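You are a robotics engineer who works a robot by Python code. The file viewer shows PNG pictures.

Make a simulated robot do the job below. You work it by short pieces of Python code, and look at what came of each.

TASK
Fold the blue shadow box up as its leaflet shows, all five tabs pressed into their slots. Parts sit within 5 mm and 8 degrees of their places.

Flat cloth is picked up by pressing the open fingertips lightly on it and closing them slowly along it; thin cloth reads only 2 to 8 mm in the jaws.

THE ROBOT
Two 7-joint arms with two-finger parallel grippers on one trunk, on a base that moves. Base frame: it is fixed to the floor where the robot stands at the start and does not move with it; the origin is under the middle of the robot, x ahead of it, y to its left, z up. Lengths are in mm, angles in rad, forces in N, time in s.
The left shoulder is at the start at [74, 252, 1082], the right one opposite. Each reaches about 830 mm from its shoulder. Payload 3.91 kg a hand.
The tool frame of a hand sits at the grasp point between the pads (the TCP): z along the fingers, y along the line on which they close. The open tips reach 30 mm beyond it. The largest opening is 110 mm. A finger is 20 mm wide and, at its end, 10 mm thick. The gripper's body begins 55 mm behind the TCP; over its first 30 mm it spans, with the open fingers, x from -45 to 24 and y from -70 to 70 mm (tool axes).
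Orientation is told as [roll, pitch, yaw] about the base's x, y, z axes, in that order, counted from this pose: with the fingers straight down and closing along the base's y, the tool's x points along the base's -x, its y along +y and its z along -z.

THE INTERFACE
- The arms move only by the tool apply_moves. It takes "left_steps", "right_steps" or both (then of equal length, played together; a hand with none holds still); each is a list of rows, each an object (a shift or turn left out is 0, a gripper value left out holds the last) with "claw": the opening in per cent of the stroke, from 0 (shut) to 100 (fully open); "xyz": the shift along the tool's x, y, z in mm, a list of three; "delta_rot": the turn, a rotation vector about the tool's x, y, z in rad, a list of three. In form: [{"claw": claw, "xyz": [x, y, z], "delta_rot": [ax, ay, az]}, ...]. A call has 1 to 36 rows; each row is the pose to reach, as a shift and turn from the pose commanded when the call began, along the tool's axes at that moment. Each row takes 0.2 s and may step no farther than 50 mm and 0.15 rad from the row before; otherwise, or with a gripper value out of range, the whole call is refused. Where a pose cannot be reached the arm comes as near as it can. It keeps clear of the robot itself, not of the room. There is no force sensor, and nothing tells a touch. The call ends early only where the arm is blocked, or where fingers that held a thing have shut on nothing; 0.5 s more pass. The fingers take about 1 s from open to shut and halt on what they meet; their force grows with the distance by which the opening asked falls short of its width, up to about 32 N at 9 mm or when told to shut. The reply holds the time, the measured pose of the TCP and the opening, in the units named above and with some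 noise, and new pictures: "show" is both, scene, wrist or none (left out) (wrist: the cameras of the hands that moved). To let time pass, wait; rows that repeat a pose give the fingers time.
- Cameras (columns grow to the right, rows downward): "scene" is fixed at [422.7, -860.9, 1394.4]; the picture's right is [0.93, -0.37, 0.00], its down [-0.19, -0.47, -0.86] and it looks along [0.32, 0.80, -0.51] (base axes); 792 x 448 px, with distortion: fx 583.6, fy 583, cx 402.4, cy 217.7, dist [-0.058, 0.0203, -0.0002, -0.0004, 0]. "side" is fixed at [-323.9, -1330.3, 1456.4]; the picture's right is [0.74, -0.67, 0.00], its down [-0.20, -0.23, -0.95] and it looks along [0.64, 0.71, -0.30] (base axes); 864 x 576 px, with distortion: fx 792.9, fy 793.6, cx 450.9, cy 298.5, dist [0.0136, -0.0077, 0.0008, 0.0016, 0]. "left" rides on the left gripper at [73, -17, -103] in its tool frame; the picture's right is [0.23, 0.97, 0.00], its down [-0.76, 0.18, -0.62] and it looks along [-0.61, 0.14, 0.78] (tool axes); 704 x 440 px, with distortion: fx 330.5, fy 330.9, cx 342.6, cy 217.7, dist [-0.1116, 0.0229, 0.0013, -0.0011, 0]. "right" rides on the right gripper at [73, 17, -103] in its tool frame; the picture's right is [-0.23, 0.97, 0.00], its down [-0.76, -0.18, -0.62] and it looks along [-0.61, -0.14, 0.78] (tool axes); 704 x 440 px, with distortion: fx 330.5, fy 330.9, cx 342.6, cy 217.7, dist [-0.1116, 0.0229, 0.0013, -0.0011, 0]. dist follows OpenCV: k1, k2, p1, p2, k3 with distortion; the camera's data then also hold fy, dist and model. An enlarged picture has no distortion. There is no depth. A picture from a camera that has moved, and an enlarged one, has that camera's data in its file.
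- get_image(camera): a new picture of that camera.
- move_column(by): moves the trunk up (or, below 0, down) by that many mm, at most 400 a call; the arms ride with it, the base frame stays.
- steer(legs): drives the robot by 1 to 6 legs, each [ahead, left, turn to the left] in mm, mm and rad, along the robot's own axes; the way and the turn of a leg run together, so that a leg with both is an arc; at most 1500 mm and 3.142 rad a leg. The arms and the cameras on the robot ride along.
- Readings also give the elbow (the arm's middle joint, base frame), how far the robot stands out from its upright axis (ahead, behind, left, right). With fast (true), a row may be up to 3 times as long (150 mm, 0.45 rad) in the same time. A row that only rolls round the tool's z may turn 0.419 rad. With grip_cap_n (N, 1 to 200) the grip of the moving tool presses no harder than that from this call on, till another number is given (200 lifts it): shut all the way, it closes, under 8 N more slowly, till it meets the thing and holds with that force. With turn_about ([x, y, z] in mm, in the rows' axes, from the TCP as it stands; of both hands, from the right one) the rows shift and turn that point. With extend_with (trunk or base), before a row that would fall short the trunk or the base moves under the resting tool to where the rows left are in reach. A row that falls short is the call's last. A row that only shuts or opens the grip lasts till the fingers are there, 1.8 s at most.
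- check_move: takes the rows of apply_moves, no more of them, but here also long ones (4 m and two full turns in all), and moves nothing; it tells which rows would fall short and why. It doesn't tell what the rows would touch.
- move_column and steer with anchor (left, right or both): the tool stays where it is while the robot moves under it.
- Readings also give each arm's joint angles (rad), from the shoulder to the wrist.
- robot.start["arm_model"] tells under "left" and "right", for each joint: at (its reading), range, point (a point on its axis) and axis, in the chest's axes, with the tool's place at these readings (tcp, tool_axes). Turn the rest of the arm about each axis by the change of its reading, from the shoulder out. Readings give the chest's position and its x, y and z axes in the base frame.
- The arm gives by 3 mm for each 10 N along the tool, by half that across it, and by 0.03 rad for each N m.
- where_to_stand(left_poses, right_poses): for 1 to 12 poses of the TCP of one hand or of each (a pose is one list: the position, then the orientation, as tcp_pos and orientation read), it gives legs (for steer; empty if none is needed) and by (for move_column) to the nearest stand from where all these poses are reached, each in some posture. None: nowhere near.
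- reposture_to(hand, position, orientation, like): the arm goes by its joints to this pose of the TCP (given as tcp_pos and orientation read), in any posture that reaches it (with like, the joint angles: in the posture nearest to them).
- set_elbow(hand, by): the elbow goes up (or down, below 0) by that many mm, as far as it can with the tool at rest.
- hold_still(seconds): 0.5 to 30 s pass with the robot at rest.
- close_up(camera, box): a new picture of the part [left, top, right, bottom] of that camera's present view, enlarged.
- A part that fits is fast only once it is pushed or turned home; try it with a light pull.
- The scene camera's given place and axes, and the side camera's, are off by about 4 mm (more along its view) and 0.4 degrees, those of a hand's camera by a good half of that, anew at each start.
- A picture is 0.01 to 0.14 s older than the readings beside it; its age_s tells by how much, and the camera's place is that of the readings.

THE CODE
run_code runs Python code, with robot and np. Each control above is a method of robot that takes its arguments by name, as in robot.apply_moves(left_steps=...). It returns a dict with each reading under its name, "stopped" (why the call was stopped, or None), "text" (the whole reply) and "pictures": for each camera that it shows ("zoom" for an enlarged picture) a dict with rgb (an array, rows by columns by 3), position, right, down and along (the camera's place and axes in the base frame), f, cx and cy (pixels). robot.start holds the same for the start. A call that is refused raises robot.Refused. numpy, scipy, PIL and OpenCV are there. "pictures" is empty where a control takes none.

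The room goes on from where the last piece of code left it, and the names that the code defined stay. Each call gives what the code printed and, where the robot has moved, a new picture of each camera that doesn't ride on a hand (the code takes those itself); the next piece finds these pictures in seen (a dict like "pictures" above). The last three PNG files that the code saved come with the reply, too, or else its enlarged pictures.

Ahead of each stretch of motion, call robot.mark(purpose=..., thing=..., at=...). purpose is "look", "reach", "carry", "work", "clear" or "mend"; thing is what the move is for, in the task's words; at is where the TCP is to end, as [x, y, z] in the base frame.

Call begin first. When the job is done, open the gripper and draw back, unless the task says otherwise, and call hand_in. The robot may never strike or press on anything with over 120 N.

Request:
begin()

```text
The code runs in /workdir/runs/start0.
t: 0.0
left_tcp_pos: [364.6, 41.1, 1083.8]
left_orientation: [0.0, 0.0, 0.0]
left_grip_width: 109.8
left_joint angles: [2.304, 0.302, -1.15, 1.96, 1.943, -1.927, 1.768]
left_elbow: [391.6, 324.7, 1154.9]
right_tcp_pos: [433.6, -312.6, 1076.0]
right_orientation: [0.0, -0.001, 0.002]
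right_grip_width: 110.0
right_joint angles: [0.162, 2.293, 0.611, 1.953, 2.229, -1.431, 0.693]
right_elbow: [183.1, -489.0, 1290.7]
trunk travel left (down, up): [-346.0, 168.0]
robot x, y, heading: [2.7, 1.4, 0.003]
stands out: [486.0, 307.0, 391.0, 571.0]
chest position: [56.8, 0.5, 1092.6]
chest axes: [[0.8574, 0.0, -0.5147], [0.0, 1.0, 0.0], [0.5147, 0.0, 0.8574]]
at 0 s; pictures: scene, side
```

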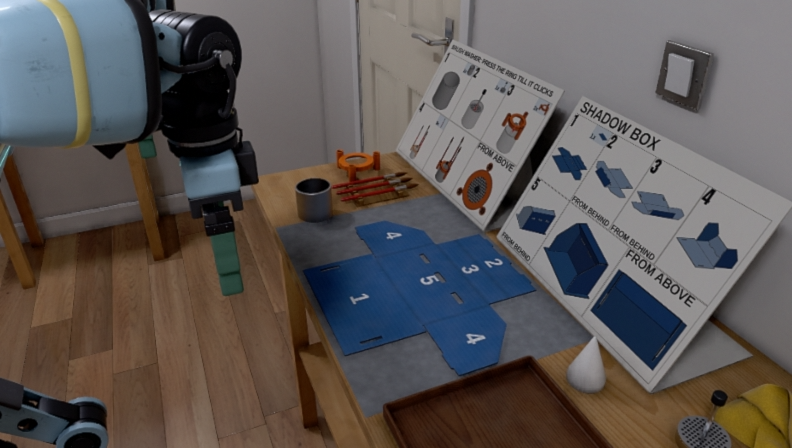

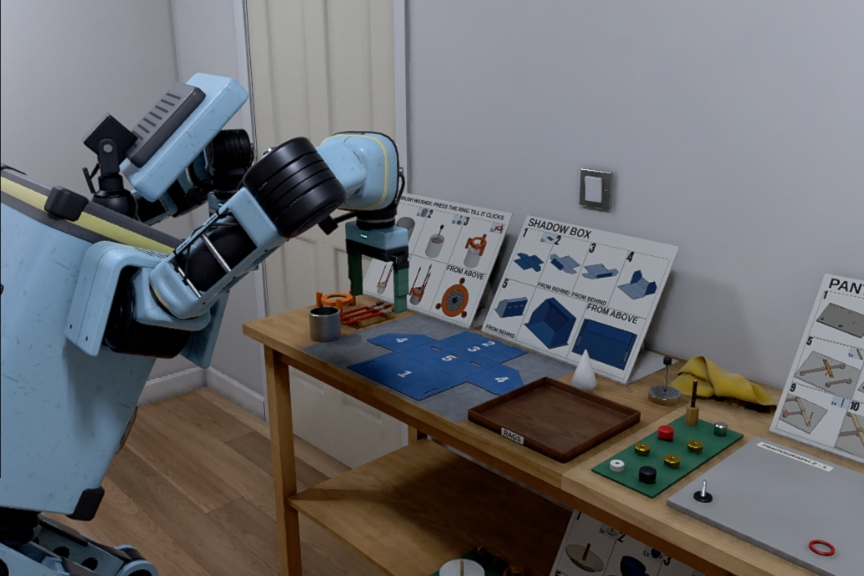

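```python
from PIL import Image
import cv2
def save(p,name,scale=1):
    im=Image.fromarray(p['rgb'] if isinstance(p,dict) else p)
    if scale!=1: im=im.resize((int(im.width*scale),int(im.height*scale)),Image.LANCZOS)
    im.save(name)
r=robot.close_up(camera='scene',box=[490,85,792,400]); save(r['pictures']['zoom'],'a.png'); print(r['text'])
print({k:v for k,v in r['pictures']['zoom'].items() if k!='rgb'}, r['pictures']['zoom']['rgb'].shape)
r=robot.close_up(camera='scene',box=[290,205,550,385]); save(r['pictures']['zoom'],'b.png'); zb=r['pictures']['zoom']
r=robot.close_up(camera='side',box=[470,205,690,390]); save(r['pictures']['zoom'],'c.png')
print(robot.start.keys()); print(robot.start['arm_model'])
```

```text
1.38 times; it has an f, cx and cy of its own
{'position': array([ 422.7, -860.9, 1394.4]), 'right': array([ 0.9288, -0.3705,  0.    ]), 'down': array([-0.1876, -0.4702, -0.8624]), 'along': array([ 0.3195,  0.801 , -0.5062]), 'f': 805.7, 'cx': 204.9, 'cy': 187.9, 'age_s': 0.051} (447, 792, 3)
dict_keys(['stopped', 'text', 't', 'left_tcp_pos', 'left_orientation', 'left_grip_width', 'left_joint angles', 'left_elbow', 'right_tcp_pos', 'right_orientation', 'right_grip_width', 'right_joint angles', 'right_elbow', 'trunk travel left (down, up)', 'robot x, y, heading', 'stands out', 'chest position', 'chest axes', 'pictures', 'arm_model'])
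{'left': {'at': [2.30331, 0.30159, -1.15017, 1.9607, 1.94238, -1.92754, 1.76767], 'range': [[-1.15192, 2.96706], [-0.40143, 2.56563], [-2.56563, 2.56563], [0.03491, 2.51327], [-2.86234, 2.86234], [-2.00713, 2.00713], [-3.00197, 3.00197]], 'point': [[20.0, 182.0, 0.0], [20.0, 252.0, 0.0], [90.9, 281.6, 63.7], [254.1, 324.7, 227.0], [240.0, 232.6, 270.5], [169.8, 40.6, 313.5], [198.1, 40.6, 266.4]], 'axis': [[0.0, -1.0, 0.0], [-0.6687, 0.0, 0.7436], [-0.71, -0.297, -0.6385], [0.7006, -0.39, -0.5976], [0.336, 0.9191, -0.2058], [-0.841, 0.1944, -0.505], [-0.5147, 0.0003, 0.8573]], 'slides': [False, False, False, False, False, False, False], 'tcp': [267.6, 40.6, 150.6], 'tool_axes': [[-0.8573, -0.0012, -0.5147], [-0.0009, 1.0, -0.0009], [0.5147, -0.0003, -0.8573]]}, 'right': {'at': [0.16266, 2.29371, 0.61069, 1.95372, 2.22948, -1.43047, 0.69307], 'range': [[-1.15192, 2.96706], [-0.40143, 2.56563], [-2.56563, 2.56563], [0.03491, 2.51327], [-2.86234, 2.86234], [-2.00713, 2.00713], [-3.00197, 3.00197]], 'point': [[20.0, -182.0, 0.0], [20.0, -252.0, 0.0], [9.3, -326.9, 65.2], [6.5, -490.2, 234.0], [83.1, -444.7, 285.2], [234.6, -312.6, 342.2], [263.0, -312.6, 295.0]], 'axis': [[0.0, -1.0, 0.0], [-0.9868, 0.0, -0.1619], [-0.1071, -0.7498, 0.6529], [-0.6653, 0.542, 0.5134], [0.7253, 0.6321, 0.2727], [0.5469, -0.7697, 0.3293], [0.5154, -0.0004, -0.857]], 'slides': [False, False, False, False, False, False, False], 'tcp': [332.6, -312.7, 179.4], 'tool_axes': [[-0.857, 0.0006, -0.5154], [0.0007, 1.0, 0.0], [0.5154, -0.0004, -0.857]]}}
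at 0 s; pictures: a.png, b.png, c.png
```

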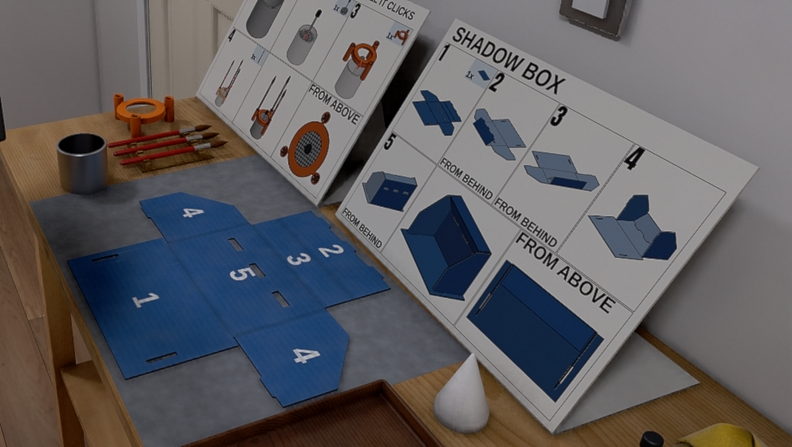

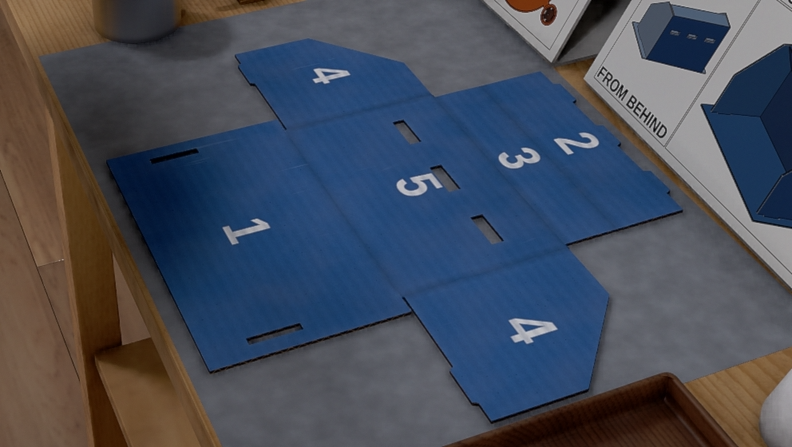

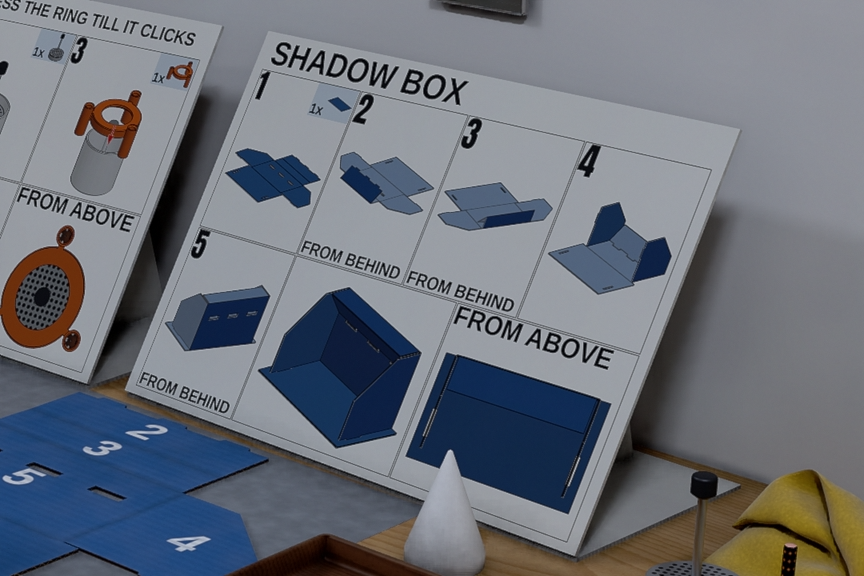

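```python
def zoom(cam,box,name=None,gain=1.0):
    r=robot.close_up(camera=cam,box=box); p=r['pictures']['zoom']
    if name:
        save(np.clip(p['rgb'].astype(float)*gain,0,255).astype(np.uint8),name)
    return p
zoom('side',[505,232,625,302],'a.png',1.7)
zoom('side',[570,245,680,315],'b.png',1.7)
zoom('side',[482,280,592,360],'c.png',1.7)
```

```text
at 0 s; pictures: a.png, b.png, c.png
```

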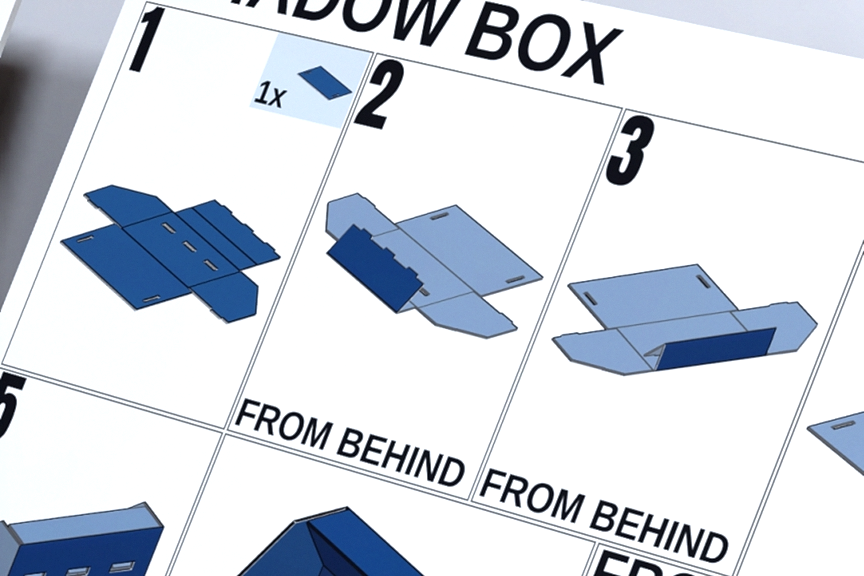

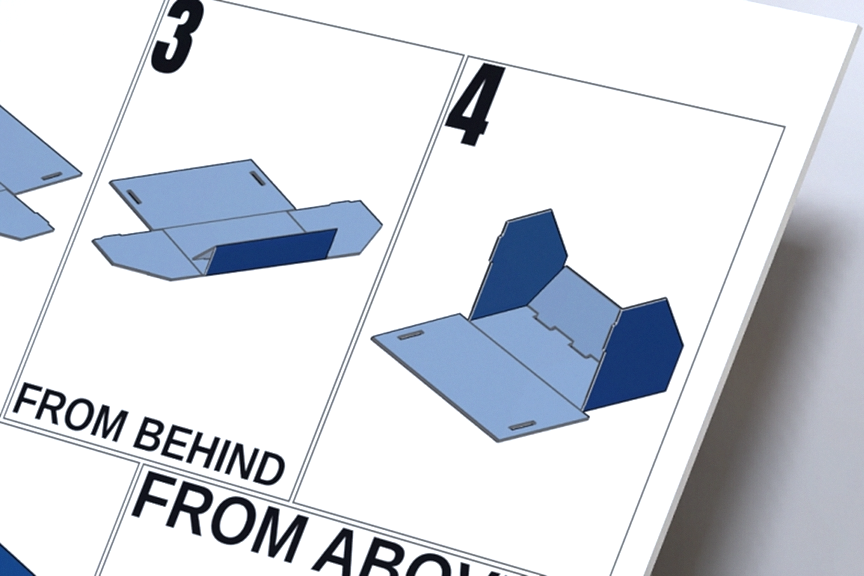

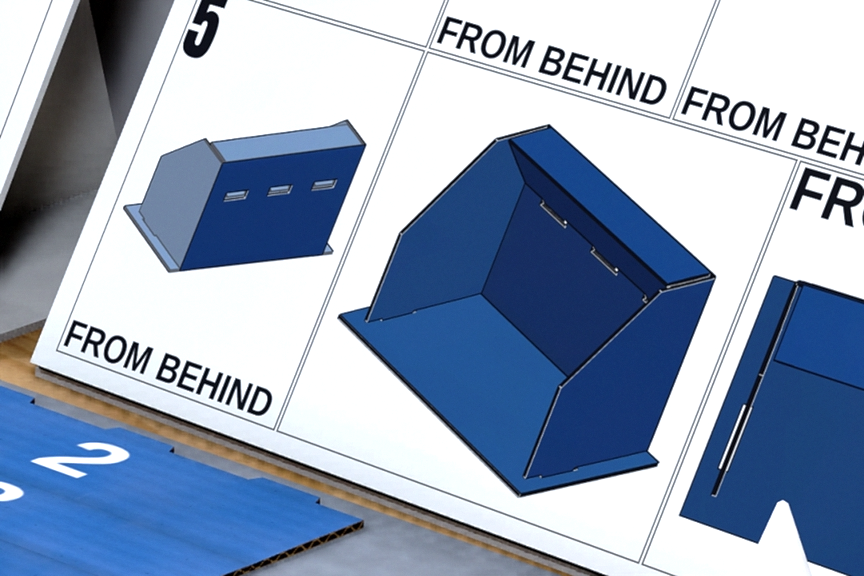

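```python
zoom('scene',[585,150,695,225],'a.png',1.9)
zoom('scene',[650,205,765,280],'b.png',1.9)
zoom('scene',[505,195,640,305],'c.png',1.9)
```

```text
at 0 s; pictures: a.png, b.png, c.png
```

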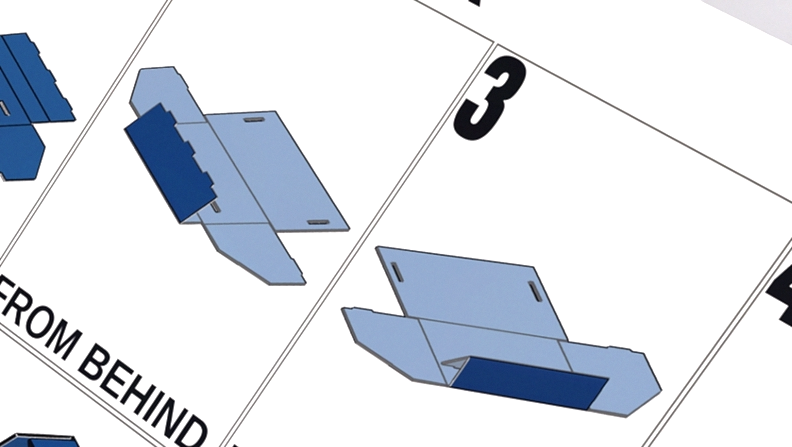

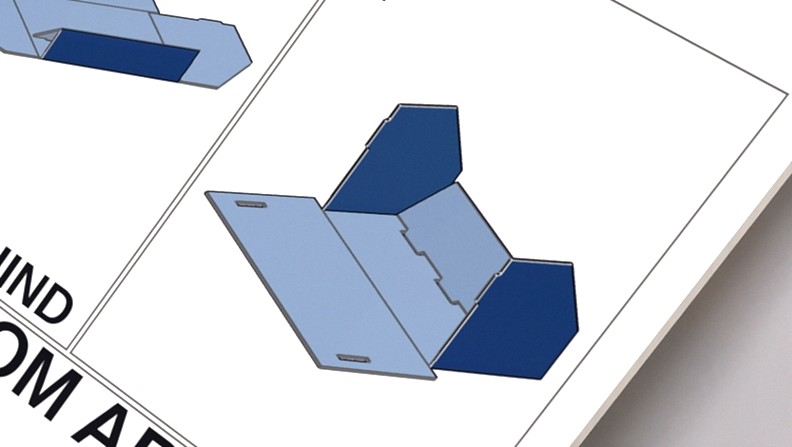

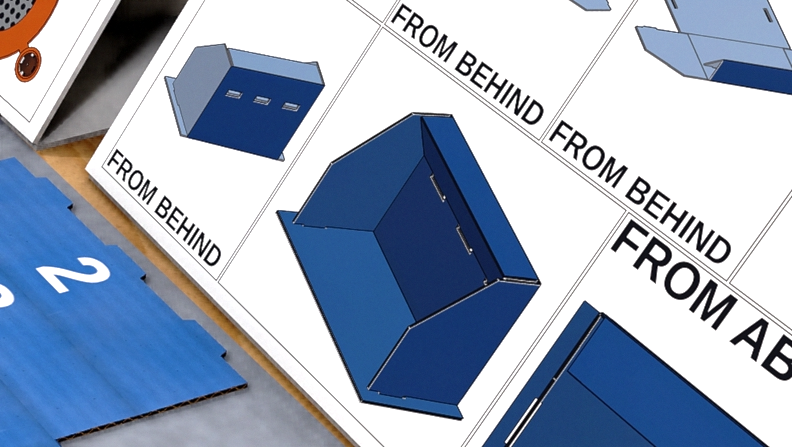

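```python
L0=robot.get_image(camera='left')['pictures']['left']; save(L0,'a.png',1.5)
R0=robot.get_image(camera='right')['pictures']['right']; save(R0,'b.png',1.5)
print({k:v for k,v in L0.items() if k!='rgb'});print({k:v for k,v in R0.items() if k!='rgb'})
zs=zoom('side',[335,310,545,415],'c.png',1.5)
```

```text
{'position': array([ 290.9,   23.1, 1187.3]), 'right': array([-2.290e-01,  9.735e-01,  1.000e-04]), 'down': array([0.7613, 0.179 , 0.6233]), 'along': array([ 0.6067,  0.1428, -0.782 ]), 'f': 330.5, 'cx': 342.6, 'cy': 217.7, 'fy': 330.9, 'dist': array([-0.1116,  0.0229,  0.0013, -0.0011,  0.    ]), 'model': 'radial', 'age_s': 0.055}
{'position': array([ 359.4, -296.5, 1178.6]), 'right': array([2.290e-01, 9.734e-01, 4.000e-04]), 'down': array([ 0.7607, -0.1792,  0.6239]), 'along': array([ 0.6073, -0.1426, -0.7815]), 'f': 330.5, 'cx': 342.6, 'cy': 217.7, 'fy': 330.9, 'dist': array([-0.1116,  0.0229,  0.0013, -0.0011,  0.    ]), 'model': 'radial', 'age_s': 0.038}
at 0 s; pictures: a.png, b.png, c.png
```

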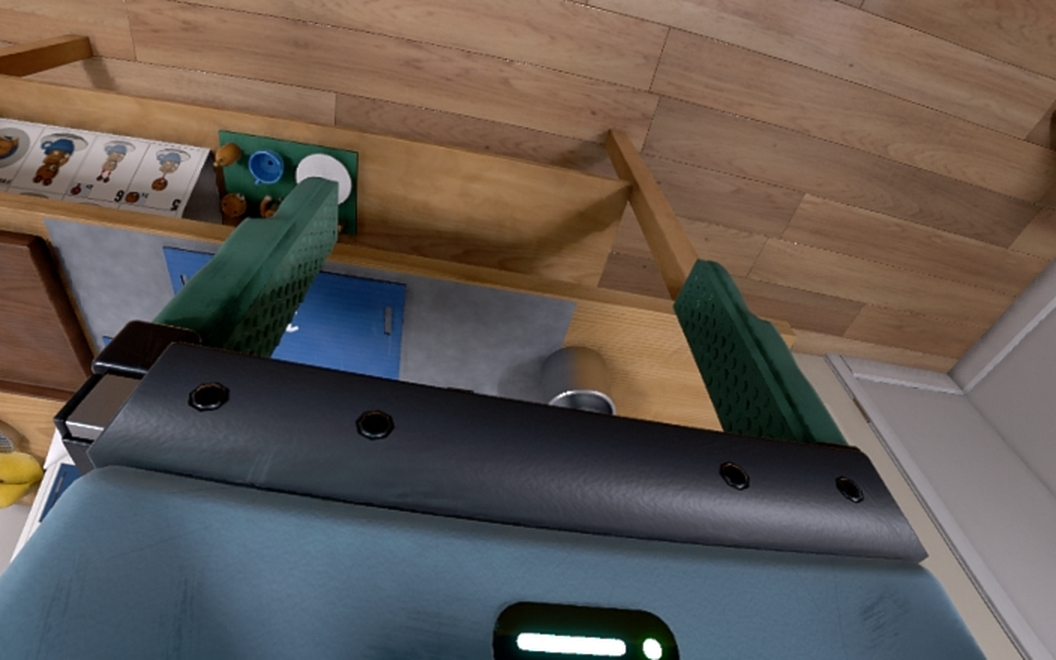

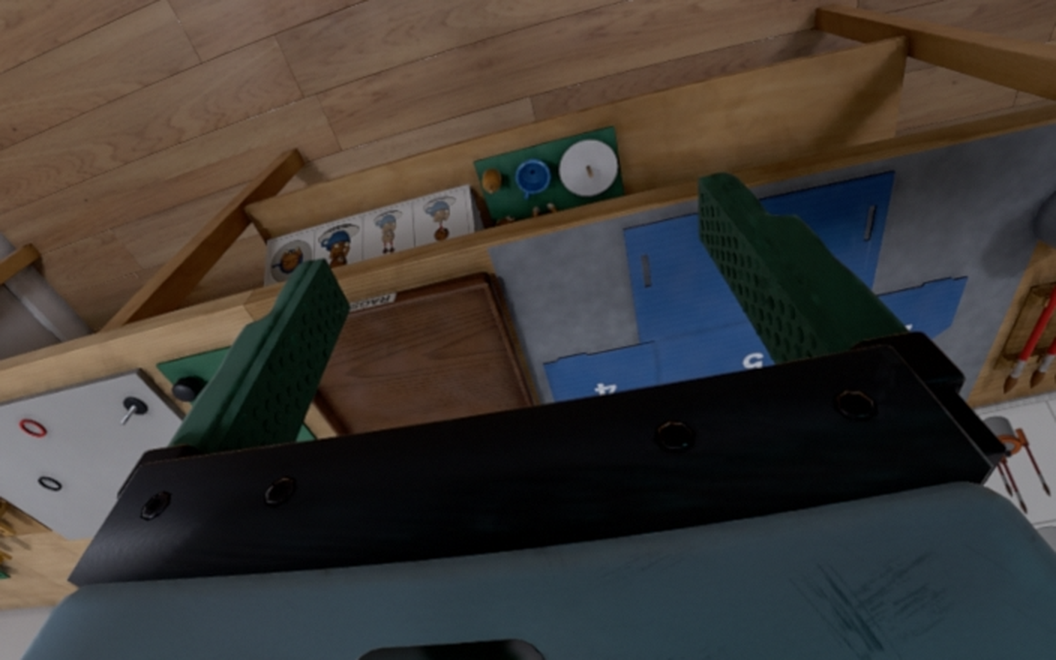

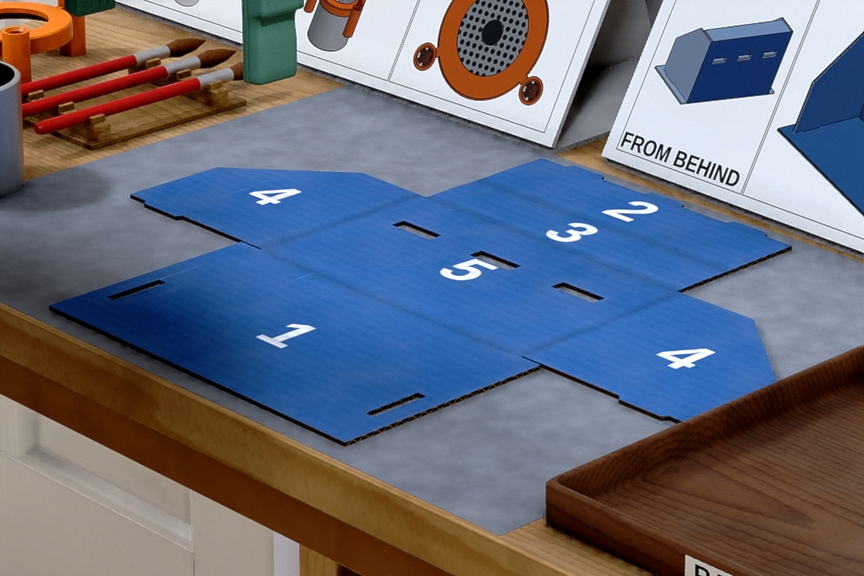

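```python
def ray(p,u,v):
    fx=p['f']; fy=p.get('fy',fx)
    if 'dist' in p and p['dist'] is not None:
        K=np.array([[fx,0,p['cx']],[0,fy,p['cy']],[0,0,1.]])
        x,y=cv2.undistortPoints(np.array([[[u,v]]],float),K,np.array(p['dist'],float))[0,0]
    else: x,y=(u-p['cx'])/fx,(v-p['cy'])/fy
    d=np.array(p['right'])*x+np.array(p['down'])*y+np.array(p['along'])
    return np.array(p['position'],float),d/np.linalg.norm(d)
def proj(p,P):
    P=np.asarray(P,float); q=P-np.array(p['position'])
    z=q@np.array(p['along']); x=q@np.array(p['right'])/z; y=q@np.array(p['down'])/z
    if 'dist' in p and p['dist'] is not None:
        k1,k2,p1,p2,k3=p['dist']; r2=x*x+y*y; s=1+k1*r2+k2*r2**2+k3*r2**3
        x,y=x*s+2*p1*x*y+p2*(r2+2*x*x), y*s+p1*(r2+2*y*y)+2*p2*x*y
    return np.stack([p['cx']+p['f']*x,p['cy']+p.get('fy',p['f'])*y],-1)
def onz(p,u,v,z):
    o,d=ray(p,u,v); return o+d*(z-o[2])/d[2]
def tri(*obs):
    A=np.zeros((3,3));b=np.zeros(3);rs=[]
    for p,u,v in obs:
        o,d=ray(p,u,v); M=np.eye(3)-np.outer(d,d); A+=M;b+=M@o;rs.append((o,M))
    X=np.linalg.solve(A,b); return X,[float(np.linalg.norm(M@(X-o))) for o,M in rs]
np.set_printoptions(precision=1,suppress=True,linewidth=160)
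pairs={'nearL':((107,160),(50,306)),'nearR':((210,371),(346,441)),'farL':((540,71),(541,158)),'farR':((682,210),(791,246)),'1R':((411,312),(540,366)),'wLtip':((235,54),(131,194)),'w3R':((567,244),(680,291)),'wR':((609,296),(753,318))}
for k,(a,b) in pairs.items(): print(k,*tri((zb,*a),(zs,*b)))
print(tri((zb,107,160),(zs,50,306),(R0,894/1.5,171/1.5),(L0,406/1.5,284/1.5)))
print(tri((zb,210,371),(zs,346,441),(R0,624/1.5,229/1.5),(L0,163/1.5,247/1.5)))
print(tri((R0,894/1.5,171/1.5),(L0,406/1.5,284/1.5)))
print(tri((R0,624/1.5,229/1.5),(L0,163/1.5,247/1.5)))
```

```text
nearL [570.4  -9.1 794.7] [4.1626078115357705, 4.162607811535638]
nearR [ 575.7 -245.3  797.9] [4.239614187737881, 4.239614187738049]
farL [917.  -16.1 794.3] [4.835271204493155, 4.835271204493163]
farR [ 917.9 -215.7  797.9] [4.848065001898625, 4.848065001898568]
1R [ 706.5 -240.2  796.5] [4.513755059246883, 4.513755059246906]
wLtip [701.1  97.7 794.2] [4.204542923653153, 4.204542923653159]
w3R [ 828.5 -218.1  796.8] [4.3822827585930195, 4.3822827585928215]
wR [ 825.1 -275.4  799.9] [5.341040088894421, 5.341040088894512]
(array([566.9, -16.3, 798.1]), [4.516274233490205, 4.793628021982828, 1.3534764841551363, 0.8357367116606008])
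(array([ 574.1, -247.8,  798.9]), [4.000226911976887, 4.7519470903934105, 2.3881425848622677, 0.9317620164693938])
(array([566.2, -16.9, 797.6]), [0.29614842952700726, 0.2961484295269791])
(array([ 575.4, -249. ,  795.6]), [1.147612799954404, 1.1476127999540735])
at 0 s; pictures: none, as the robot has not moved
```

```python
z1=zoom('side',[450,330,540,390],'a.png',1.6)
z2=zoom('scene',[420,235,552,310],'b.png',1.6)
z3=zoom('scene',[400,305,532,380],'c.png',1.6)
```

```text
at 0 s; pictures: a.png, b.png, c.png
```

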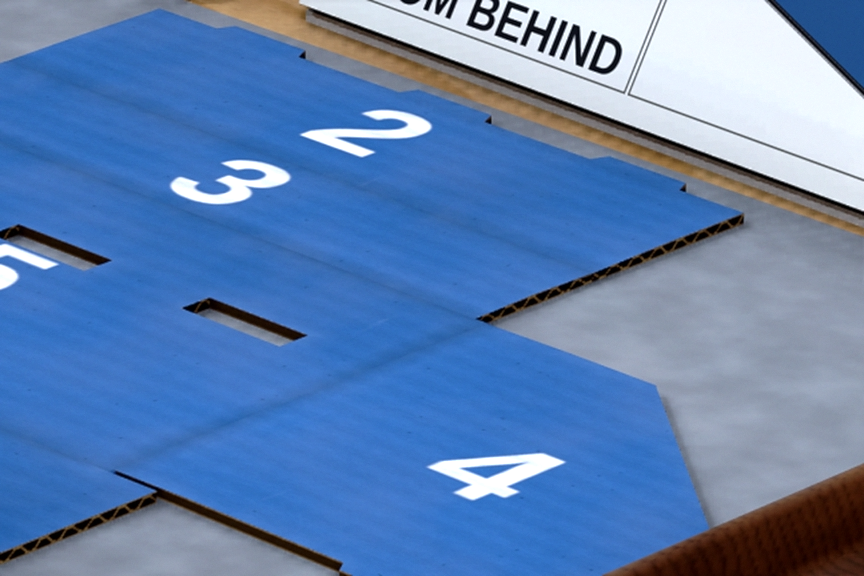

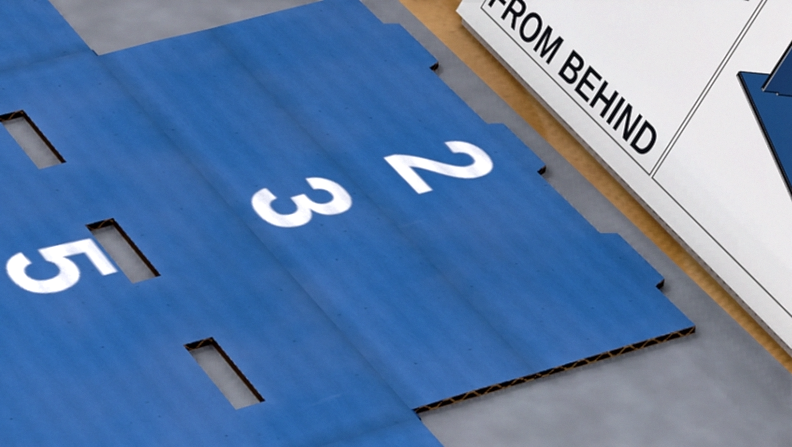

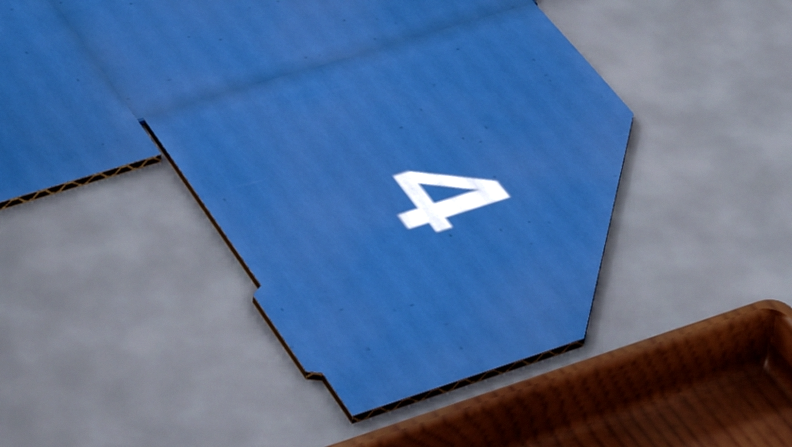

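```python
z4=zoom('scene',[335,210,467,285],'a.png',1.6)
z5=zoom('scene',[295,245,427,320],'b.png',2.2)
z6=zoom('scene',[320,295,452,370],'c.png',1.8)
```

```text
at 0 s; pictures: a.png, b.png, c.png
```

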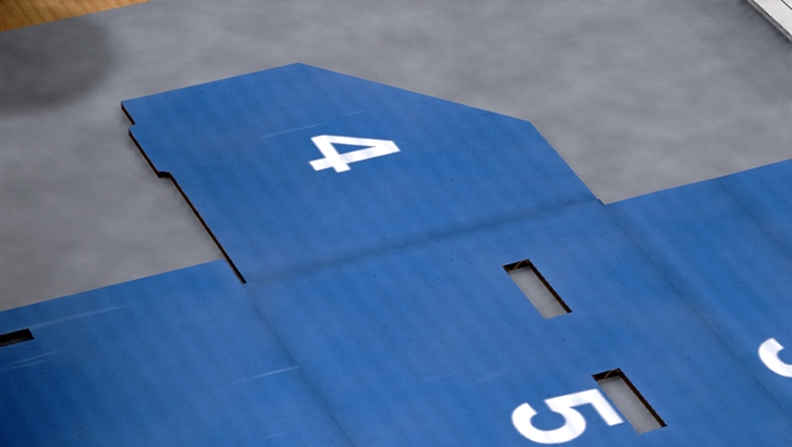

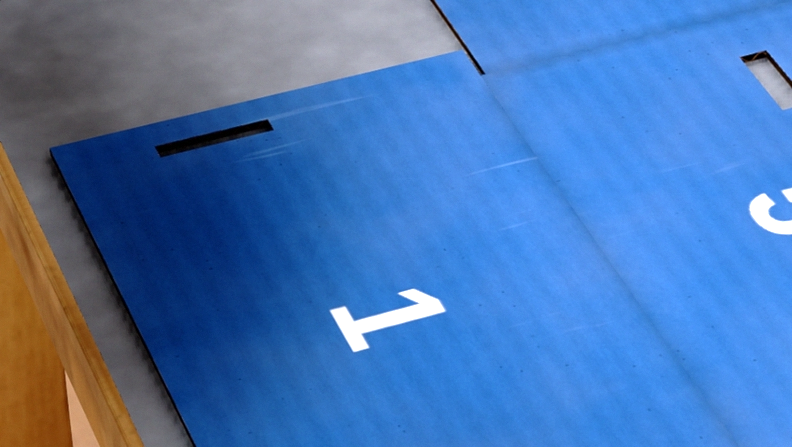

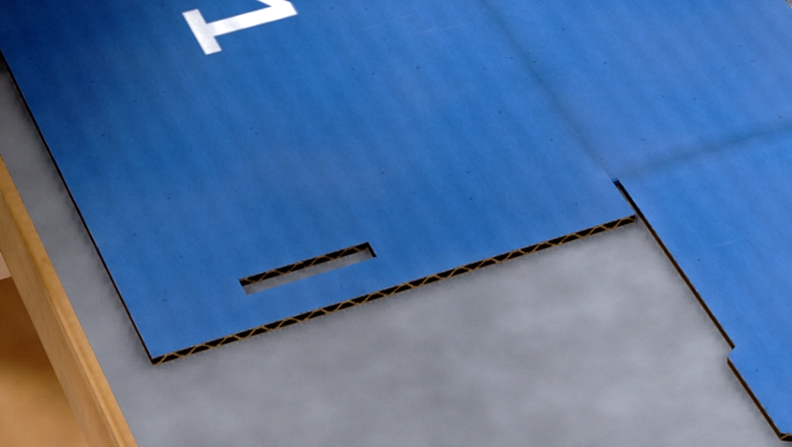

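```python
z7=zoom('side',[340,320,440,387],'a.png',1.8)
z8=zoom('side',[400,355,500,422],'b.png',1.8)
z9=zoom('right',[350,100,660,280],'c.png',2.0)
```

```text
at 0 s; pictures: a.png, b.png, c.png
```

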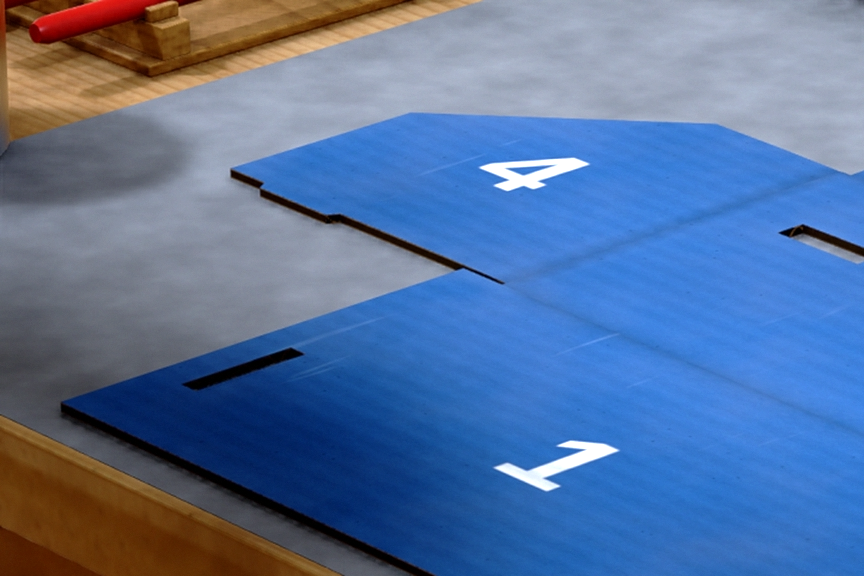

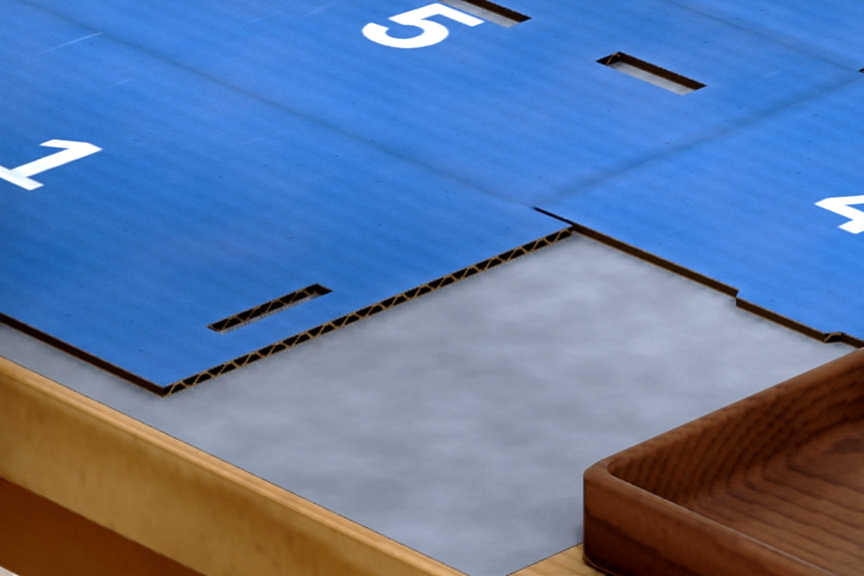

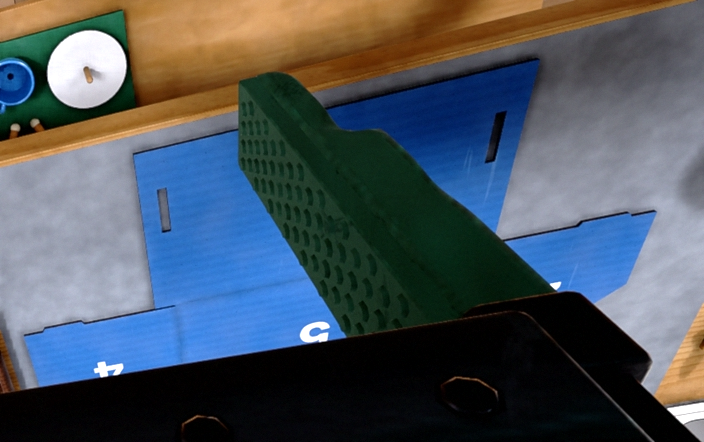

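```python
g1=zoom('scene',[150,140,300,305],'a.png',1.8)
g2=zoom('side',[315,200,435,320],'b.png',1.8)
z10=zoom('left',[20,130,420,290],'c.png',1.5)
```

```text
at 0 s; pictures: a.png, b.png, c.png
```

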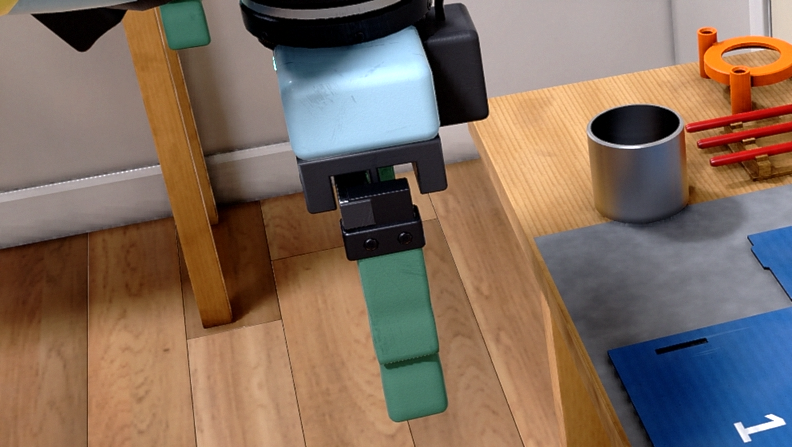

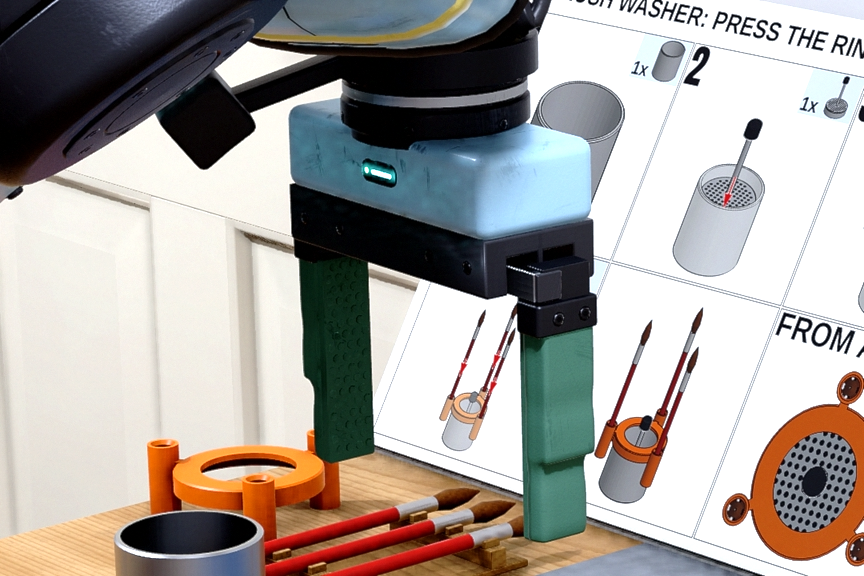

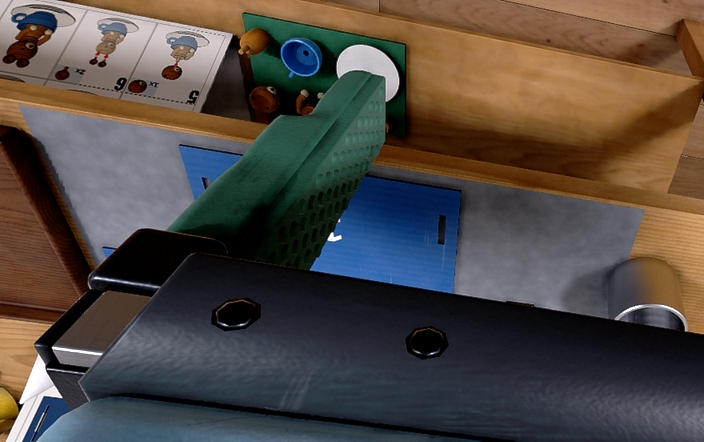

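```python
from scipy.spatial.transform import Rotation as Rot
from scipy.optimize import least_squares
R0T=np.diag([-1.,1,-1])
def ori2R(o): return Rot.from_euler('xyz',o).as_matrix()@R0T
def R2ori(R): return Rot.from_matrix(R@R0T).as_euler('xyz')
S=robot.start
for h,p in (('right',z9),('left',z10),('right',R0),('left',L0),('right',g1),('right',g2)):
    T=np.array(S[h+'_tcp_pos']);R=ori2R(S[h+'_orientation'])
    print(h,[proj(p,T+R@np.array([x,y,30])).round(0).tolist() for y in (-65,-55,55,65) for x in (10,-10)])
OB={
'nearL':[('scene',z5,50,149),('side',z7,61,402),('right',z9,538,59),('left',z10,461,191)],
'nearR':[('scene',z6,153,358),('side',z8,164,388),('right',z9,134,153),('left',z10,179,145)],
'sL1':[('scene',z5,156,146),('side',z7,183,384),('right',z9,506,111)],
'sL2':[('scene',z5,268,119),('side',z7,292,347),('right',z9,495,161)],
'sL3':[('scene',z5,273,130),('side',z7,304,354),('right',z9,485,163)],
'sL4':[('scene',z5,160,157),('side',z7,195,390),('right',z9,496,113)],
'sR1':[('scene',z6,239,280),('side',z8,208,326),('right',z9,166,187)],
'sR2':[('scene',z6,368,241),('side',z8,317,283),('right',z9,171,231)],
'sR3':[('scene',z6,376,256),('side',z8,332,290),('right',z9,162,233)],
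'sR4':[('scene',z6,246,294),('side',z8,221,333),('right',z9,157,189)],
'1L':[('scene',z5,463,51),('side',z7,461,268)],
'1R':[('scene',z6,634,214),('side',z8,570,227)],
'wLtip':[('scene',z4,122,101),('side',z7,231,169),('right',z9,656,211)],
'wL2':[('scene',z4,298,62),('side',z7,411,112)],
'wL3':[('scene',z4,529,121),('side',z7,718,124)],
'wRtip':[('scene',z3,353,416),('right',z9,24,335)],
'wR3':[('scene',z3,632,117),('side',z1,656,385)],
'5L1':[('scene',z4,503,265),('side',z7,779,232)],
'5L2':[('scene',z4,528,258),('side',z7,802,224)],
'5R1':[('scene',z2,185,345),('side',z8,596,61)],
'5R2':[('scene',z2,212,337),('side',z8,619,52)],
'5R3':[('scene',z2,264,400),('side',z8,706,86)],
'5R4':[('scene',z2,236,409),('side',z8,683,95)],
'3R':[('scene',z2,415,408),('side',z1,480,319)],
'farR':[('scene',z2,695,326),('side',z1,744,214)],
'farL':[('scene',zb,540,71),('side',z1,160,9)],
}
cams=['scene','side','left','right']
def corr(p,c):
    # c: shift (3) and rotvec (3) in the camera's own axes
    q=dict(p); A=np.array([p['right'],p['down'],p['along']]).T
    q['position']=np.array(p['position'])+A@c[:3]
    B=A@Rot.from_rotvec(c[3:]).as_matrix()
    q['right'],q['down'],q['along']=B.T
    return q
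names=list(OB)
flat=[n for n in names if n[0] in 'ns1']
def res(x):
    C={c:x[6*i:6*i+6] for i,c in enumerate(cams)}; z0=x[24]; P=x[25:].reshape(-1,3); r=[]
    for c in cams:
        s=1 if c in('scene','side') else .55
        r+=list(C[c][:3]/(np.array([2.3,2.3,4])*s))+list(C[c][3:]/(np.radians(.25)*s))
    for n,X in zip(names,P):
        for c,p,u,v in OB[n]: r+=list((proj(corr(p,C[c]),X)-[u,v])/1.0)
        if n in flat: r.append((X[2]-z0)/.1)
    return np.array(r)
x0=np.r_[np.zeros(24),797,np.concatenate([tri(*[(p,u,v) for c,p,u,v in OB[n]])[0] for n in names])]
sol=least_squares(res,x0,x_scale='jac'); x=sol.x
CC={c:x[6*i:6*i+6] for i,c in enumerate(cams)}
cov=np.linalg.inv(sol.jac.T@sol.jac)
print(sol.cost,x[24],np.sqrt(np.diag(cov))[24:28])
for c in cams: print(c,CC[c][:3],np.degrees(CC[c][3:]).round(2).tolist())
for n,X in zip(names,x[25:].reshape(-1,3)): print(n,X)
```

```text
right [[-292.0, 202.0], [-253.0, 269.0], [-252.0, 194.0], [-216.0, 262.0], [239.0, 87.0], [239.0, 171.0], [290.0, 76.0], [285.0, 162.0]]
left [[342.0, 68.0], [345.0, 136.0], [382.0, 76.0], [382.0, 143.0], [773.0, 161.0], [744.0, 215.0], [805.0, 168.0], [774.0, 221.0]]
right [[208.0, 177.0], [226.0, 210.0], [226.0, 173.0], [244.0, 206.0], [466.0, 122.0], [466.0, 162.0], [489.0, 117.0], [488.0, 158.0]]
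left [[201.0, 116.0], [201.0, 157.0], [224.0, 121.0], [223.0, 161.0], [462.0, 172.0], [445.0, 205.0], [481.0, 176.0], [463.0, 209.0]]
right [[381.0, 413.0], [438.0, 400.0], [378.0, 397.0], [434.0, 385.0], [347.0, 250.0], [396.0, 241.0], [345.0, 238.0], [393.0, 229.0]]
right [[549.0, 544.0], [596.0, 531.0], [531.0, 537.0], [577.0, 524.0], [339.0, 464.0], [385.0, 452.0], [323.0, 457.0], [368.0, 446.0]]
16.747284363185578 801.1077053600256 [1.7 1.6 1.4 1.8]
scene [-0.6 -1.   0.3] [0.09, -0.23, 0.11]
side [ 0.1  1.1 -2.5] [-0.0, 0.13, -0.07]
left [-0.8 -0.2 -2.2] [0.03, -0.12, 0.0]
right [1.1 0.1 2. ] [0.01, 0.08, 0.01]
nearL [565.1 -18.8 801.1]
nearR [ 572.6 -249.3  801.1]
sL1 [594.7 -29.1 801.1]
sL2 [629.4 -27.9 801.1]
sL3 [629.1 -33.7 801.1]
sL4 [594.4 -34.7 801.1]
sR1 [ 600.9 -231.1  801.1]
sR2 [ 635.6 -229.6  801.1]
sR3 [ 635.5 -235.3  801.1]
sR4 [ 600.8 -236.3  801.1]
1L [695.1 -14.3 801.1]
1R [ 702.1 -245.2  801.1]
wLtip [694.6  86.4 800.8]
wL2 [756.7  87.  801.9]
wL3 [813.4  22.4 802.2]
wRtip [ 707.7 -345.7  801.1]
wR3 [ 820.9 -279.9  803.4]
5L1 [773.1 -50.4 801.6]
5L2 [781.8 -49.6 801.4]
5R1 [ 776.8 -175.1  801.6]
5R2 [ 785.5 -174.4  801.5]
5R3 [ 786.4 -204.9  801.4]
5R4 [ 777.3 -206.   801.8]
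3R [ 823.  -223.5  801.3]
farR [ 912.7 -221.7  802.4]
farL [907.  -29.  802.2]
at 0 s; pictures: none, as the robot has not moved
```

```python
def toolpt(h,v,S=robot.start): return np.array(S[h+'_tcp_pos'])+ori2R(S[h+'_orientation'])@np.array(v,float)
FO=[('scene',g1,toolpt('right',[10,-65,30]),391,424,3),('scene',g1,toolpt('right',[-10,-65,30]),449,412,3),
('side',g2,toolpt('right',[10,55,30]),329,464,3),('side',g2,toolpt('right',[-10,55,30]),374,454,3),
('right',z9,toolpt('right',[10,55,30]),238,81,4),('right',z9,toolpt('right',[-10,55,30]),238,166,4),
('left',z10,toolpt('left',[10,-55,30]),385,76,4),('left',z10,toolpt('left',[-10,-55,30]),385,141,4)]
def res2(x):
    C={c:x[6*i:6*i+6] for i,c in enumerate(cams)}
    return np.r_[res(x),np.concatenate([(proj(corr(p,C[c]),X)-[u,v])/s for c,p,X,u,v,s in FO])]
sol=least_squares(res2,x,x_scale='jac'); x=sol.x
CC={c:x[6*i:6*i+6] for i,c in enumerate(cams)}
cov=np.linalg.inv(sol.jac.T@sol.jac)
print(sol.cost,x[24],np.sqrt(np.diag(cov))[24:28],sol.fun[-16:])
for c in cams: print(c,CC[c][:3],np.degrees(CC[c][3:]).round(2).tolist())
PT=dict(zip(names,x[25:].reshape(-1,3))); ZT=x[24]
ey=PT['nearL']-PT['nearR']+PT['1L']-PT['1R']; ey[2]=0; ey/=np.linalg.norm(ey); ex=np.array([ey[1],-ey[0],0]); 
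O=(PT['1L']+PT['1R'])/2; BR=np.array([ex,ey,[0,0,1]]).T
print('O',O,'yaw',np.arctan2(ex[1],ex[0]))
for n in names: print(n,PT[n],BR.T@(PT[n]-O))
def sc(p,u,v,z=None): return BR.T@(onz(corr(p,CC['scene']),u,v,ZT if z is None else z)-O)
for nm,p,pts in [('tabs2',z2,[(657,285),(663,281),(617,233),(601,233),(539,170),(545,167),(504,123),(488,124),(431,67),(438,63),(399,23),(384,24)]),('wR',z3,[(585,339),(260,287),(254,297),(307,373),(321,372),(141,119)]),('wL',z4,[(135,124),(129,130),(157,171),(169,171),(601,200),(605,204),(245,283)])]:
    print(nm,[sc(p,*q)[:2].round(1).tolist() for q in pts])
def ortho(ps,cam,xr,yr,z,s=2.5):
    xs=np.arange(xr[1],xr[0],-1/s); ys=np.arange(yr[1],yr[0],-1/s)
    X,Y=np.meshgrid(xs,ys,indexing='ij'); P=np.stack([X,Y,np.full_like(X,z)],-1)@BR.T+O
    out=np.zeros(X.shape+(3,),np.uint8)
    for p in ps:
        uv=proj(corr(p,CC[cam]),P).astype(np.float32); h,w=p['rgb'].shape[:2]
        m=(uv[...,0]>0)&(uv[...,0]<w-1)&(uv[...,1]>0)&(uv[...,1]<h-1)
        im=cv2.remap(p['rgb'],uv[...,0],uv[...,1],cv2.INTER_CUBIC); out[m]=im[m]
    out=np.clip(out*1.7,0,255).astype(np.uint8)
    for gx in range(int(np.ceil(xr[0]/50))*50,xr[1],50):
        r=int((xr[1]-gx)*s); out[r,::6]=[255,255,0]; cv2.putText(out,str(gx),(2,r-2),0,.45,(255,255,0),1)
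    for gy in range(int(np.ceil(yr[0]/50))*50,yr[1],50):
        c=int((yr[1]-gy)*s)
        if c<out.shape[1]: out[::6,c]=[255,255,0]; cv2.putText(out,str(gy),(c+2,12),0,.45,(255,255,0),1)
    return out
save(ortho([robot.start['pictures']['scene'],zb,z2,z3,z4,z5,z6],'scene',(-180,290),(-290,310),0,2),'a.png')
```

```text
19.925996705068638 802.4431713187438 [0.9 0.9 1.  0.9] [-0.1 -0.5 -0.7 -0.7  0.4 -0.1  0.5 -0.5 -0.4 -0.1 -0.4  0.   0.6  0.1  0.5  0.3]
scene [-1.2 -2.5 -0.5] [0.08, -0.18, 0.1]
side [ 0.3 -0.1 -2.2] [0.0, 0.14, -0.05]
left [-0.1  0.6 -2. ] [-0.01, -0.2, -0.01]
right [0.8 0.6 1.7] [-0.03, 0.17, 0.05]
O [ 699.1 -129.4  802.4] yaw 0.030884783254338813
nearL [565.6 -18.5 802.4] [-130.  115.    0.]
nearR [ 573.  -249.   802.4] [-129.7 -115.7   -0. ]
sL1 [595.2 -28.8 802.4] [-100.8  103.7    0. ]
sL2 [629.9 -27.6 802.4] [-66.  103.9   0. ]
sL3 [629.6 -33.4 802.4] [-66.5  98.1   0. ]
sL4 [594.9 -34.4 802.5] [-101.2   98.2    0. ]
sR1 [ 601.3 -230.8  802.5] [-100.9  -98.3    0. ]
sR2 [ 636.1 -229.3  802.5] [-66.1 -97.9   0. ]
sR3 [ 636.  -235.   802.5] [ -66.4 -103.6    0. ]
sR4 [ 601.2 -236.   802.5] [-101.2 -103.5    0. ]
1L [695.7 -13.9 802.4] [  0.1 115.5   0. ]
1R [ 702.6 -244.9  802.4] [  -0.1 -115.5   -0. ]
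wLtip [695.3  86.9 802.1] [  2.9 216.3  -0.3]
wL2 [757.5  87.5 803.1] [ 65.  215.    0.7]
wL3 [814.2  23.  803.4] [119.7 148.8   1. ]
wRtip [ 708.2 -345.3  802.3] [   2.4 -216.1   -0.2]
wR3 [ 821.7 -279.4  804.4] [ 117.8 -153.7    2. ]
5L1 [773.8 -49.9 802.8] [77.1 77.2  0.4]
5L2 [782.6 -49.  802.6] [85.9 77.8  0.2]
5R1 [ 777.5 -174.6  802.7] [ 77.  -47.5   0.3]
5R2 [ 786.2 -173.9  802.6] [ 85.7 -47.1   0.2]
5R3 [ 787.1 -204.4  802.5] [ 85.6 -77.7   0.1]
5R4 [ 778.  -205.5  803. ] [ 76.5 -78.5   0.5]
3R [ 823.8 -222.9  802.4] [121.7 -97.3  -0.1]
farR [ 913.7 -220.8  803.3] [211.7 -98.    0.9]
farL [908.1 -28.1 803.2] [212.   94.8   0.8]
tabs2 [[213.6, -76.7], [216.2, -75.7], [217.3, -50.7], [213.0, -48.9], [213.9, -14.2], [216.4, -13.6], [217.8, 11.6], [213.0, 13.1], [213.6, 47.7], [216.8, 48.8], [217.6, 74.1], [212.8, 75.5]]
wR [[65.4, -216.4], [1.7, -169.2], [-1.2, -171.7], [-1.2, -199.6], [2.1, -200.6], [1.4, -101.3]]
wL [[1.8, 200.7], [-1.2, 197.9], [-1.4, 170.8], [2.1, 169.3], [121.0, 98.5], [121.1, 95.9], [1.5, 100.2]]
at 0 s; pictures: a.png
```

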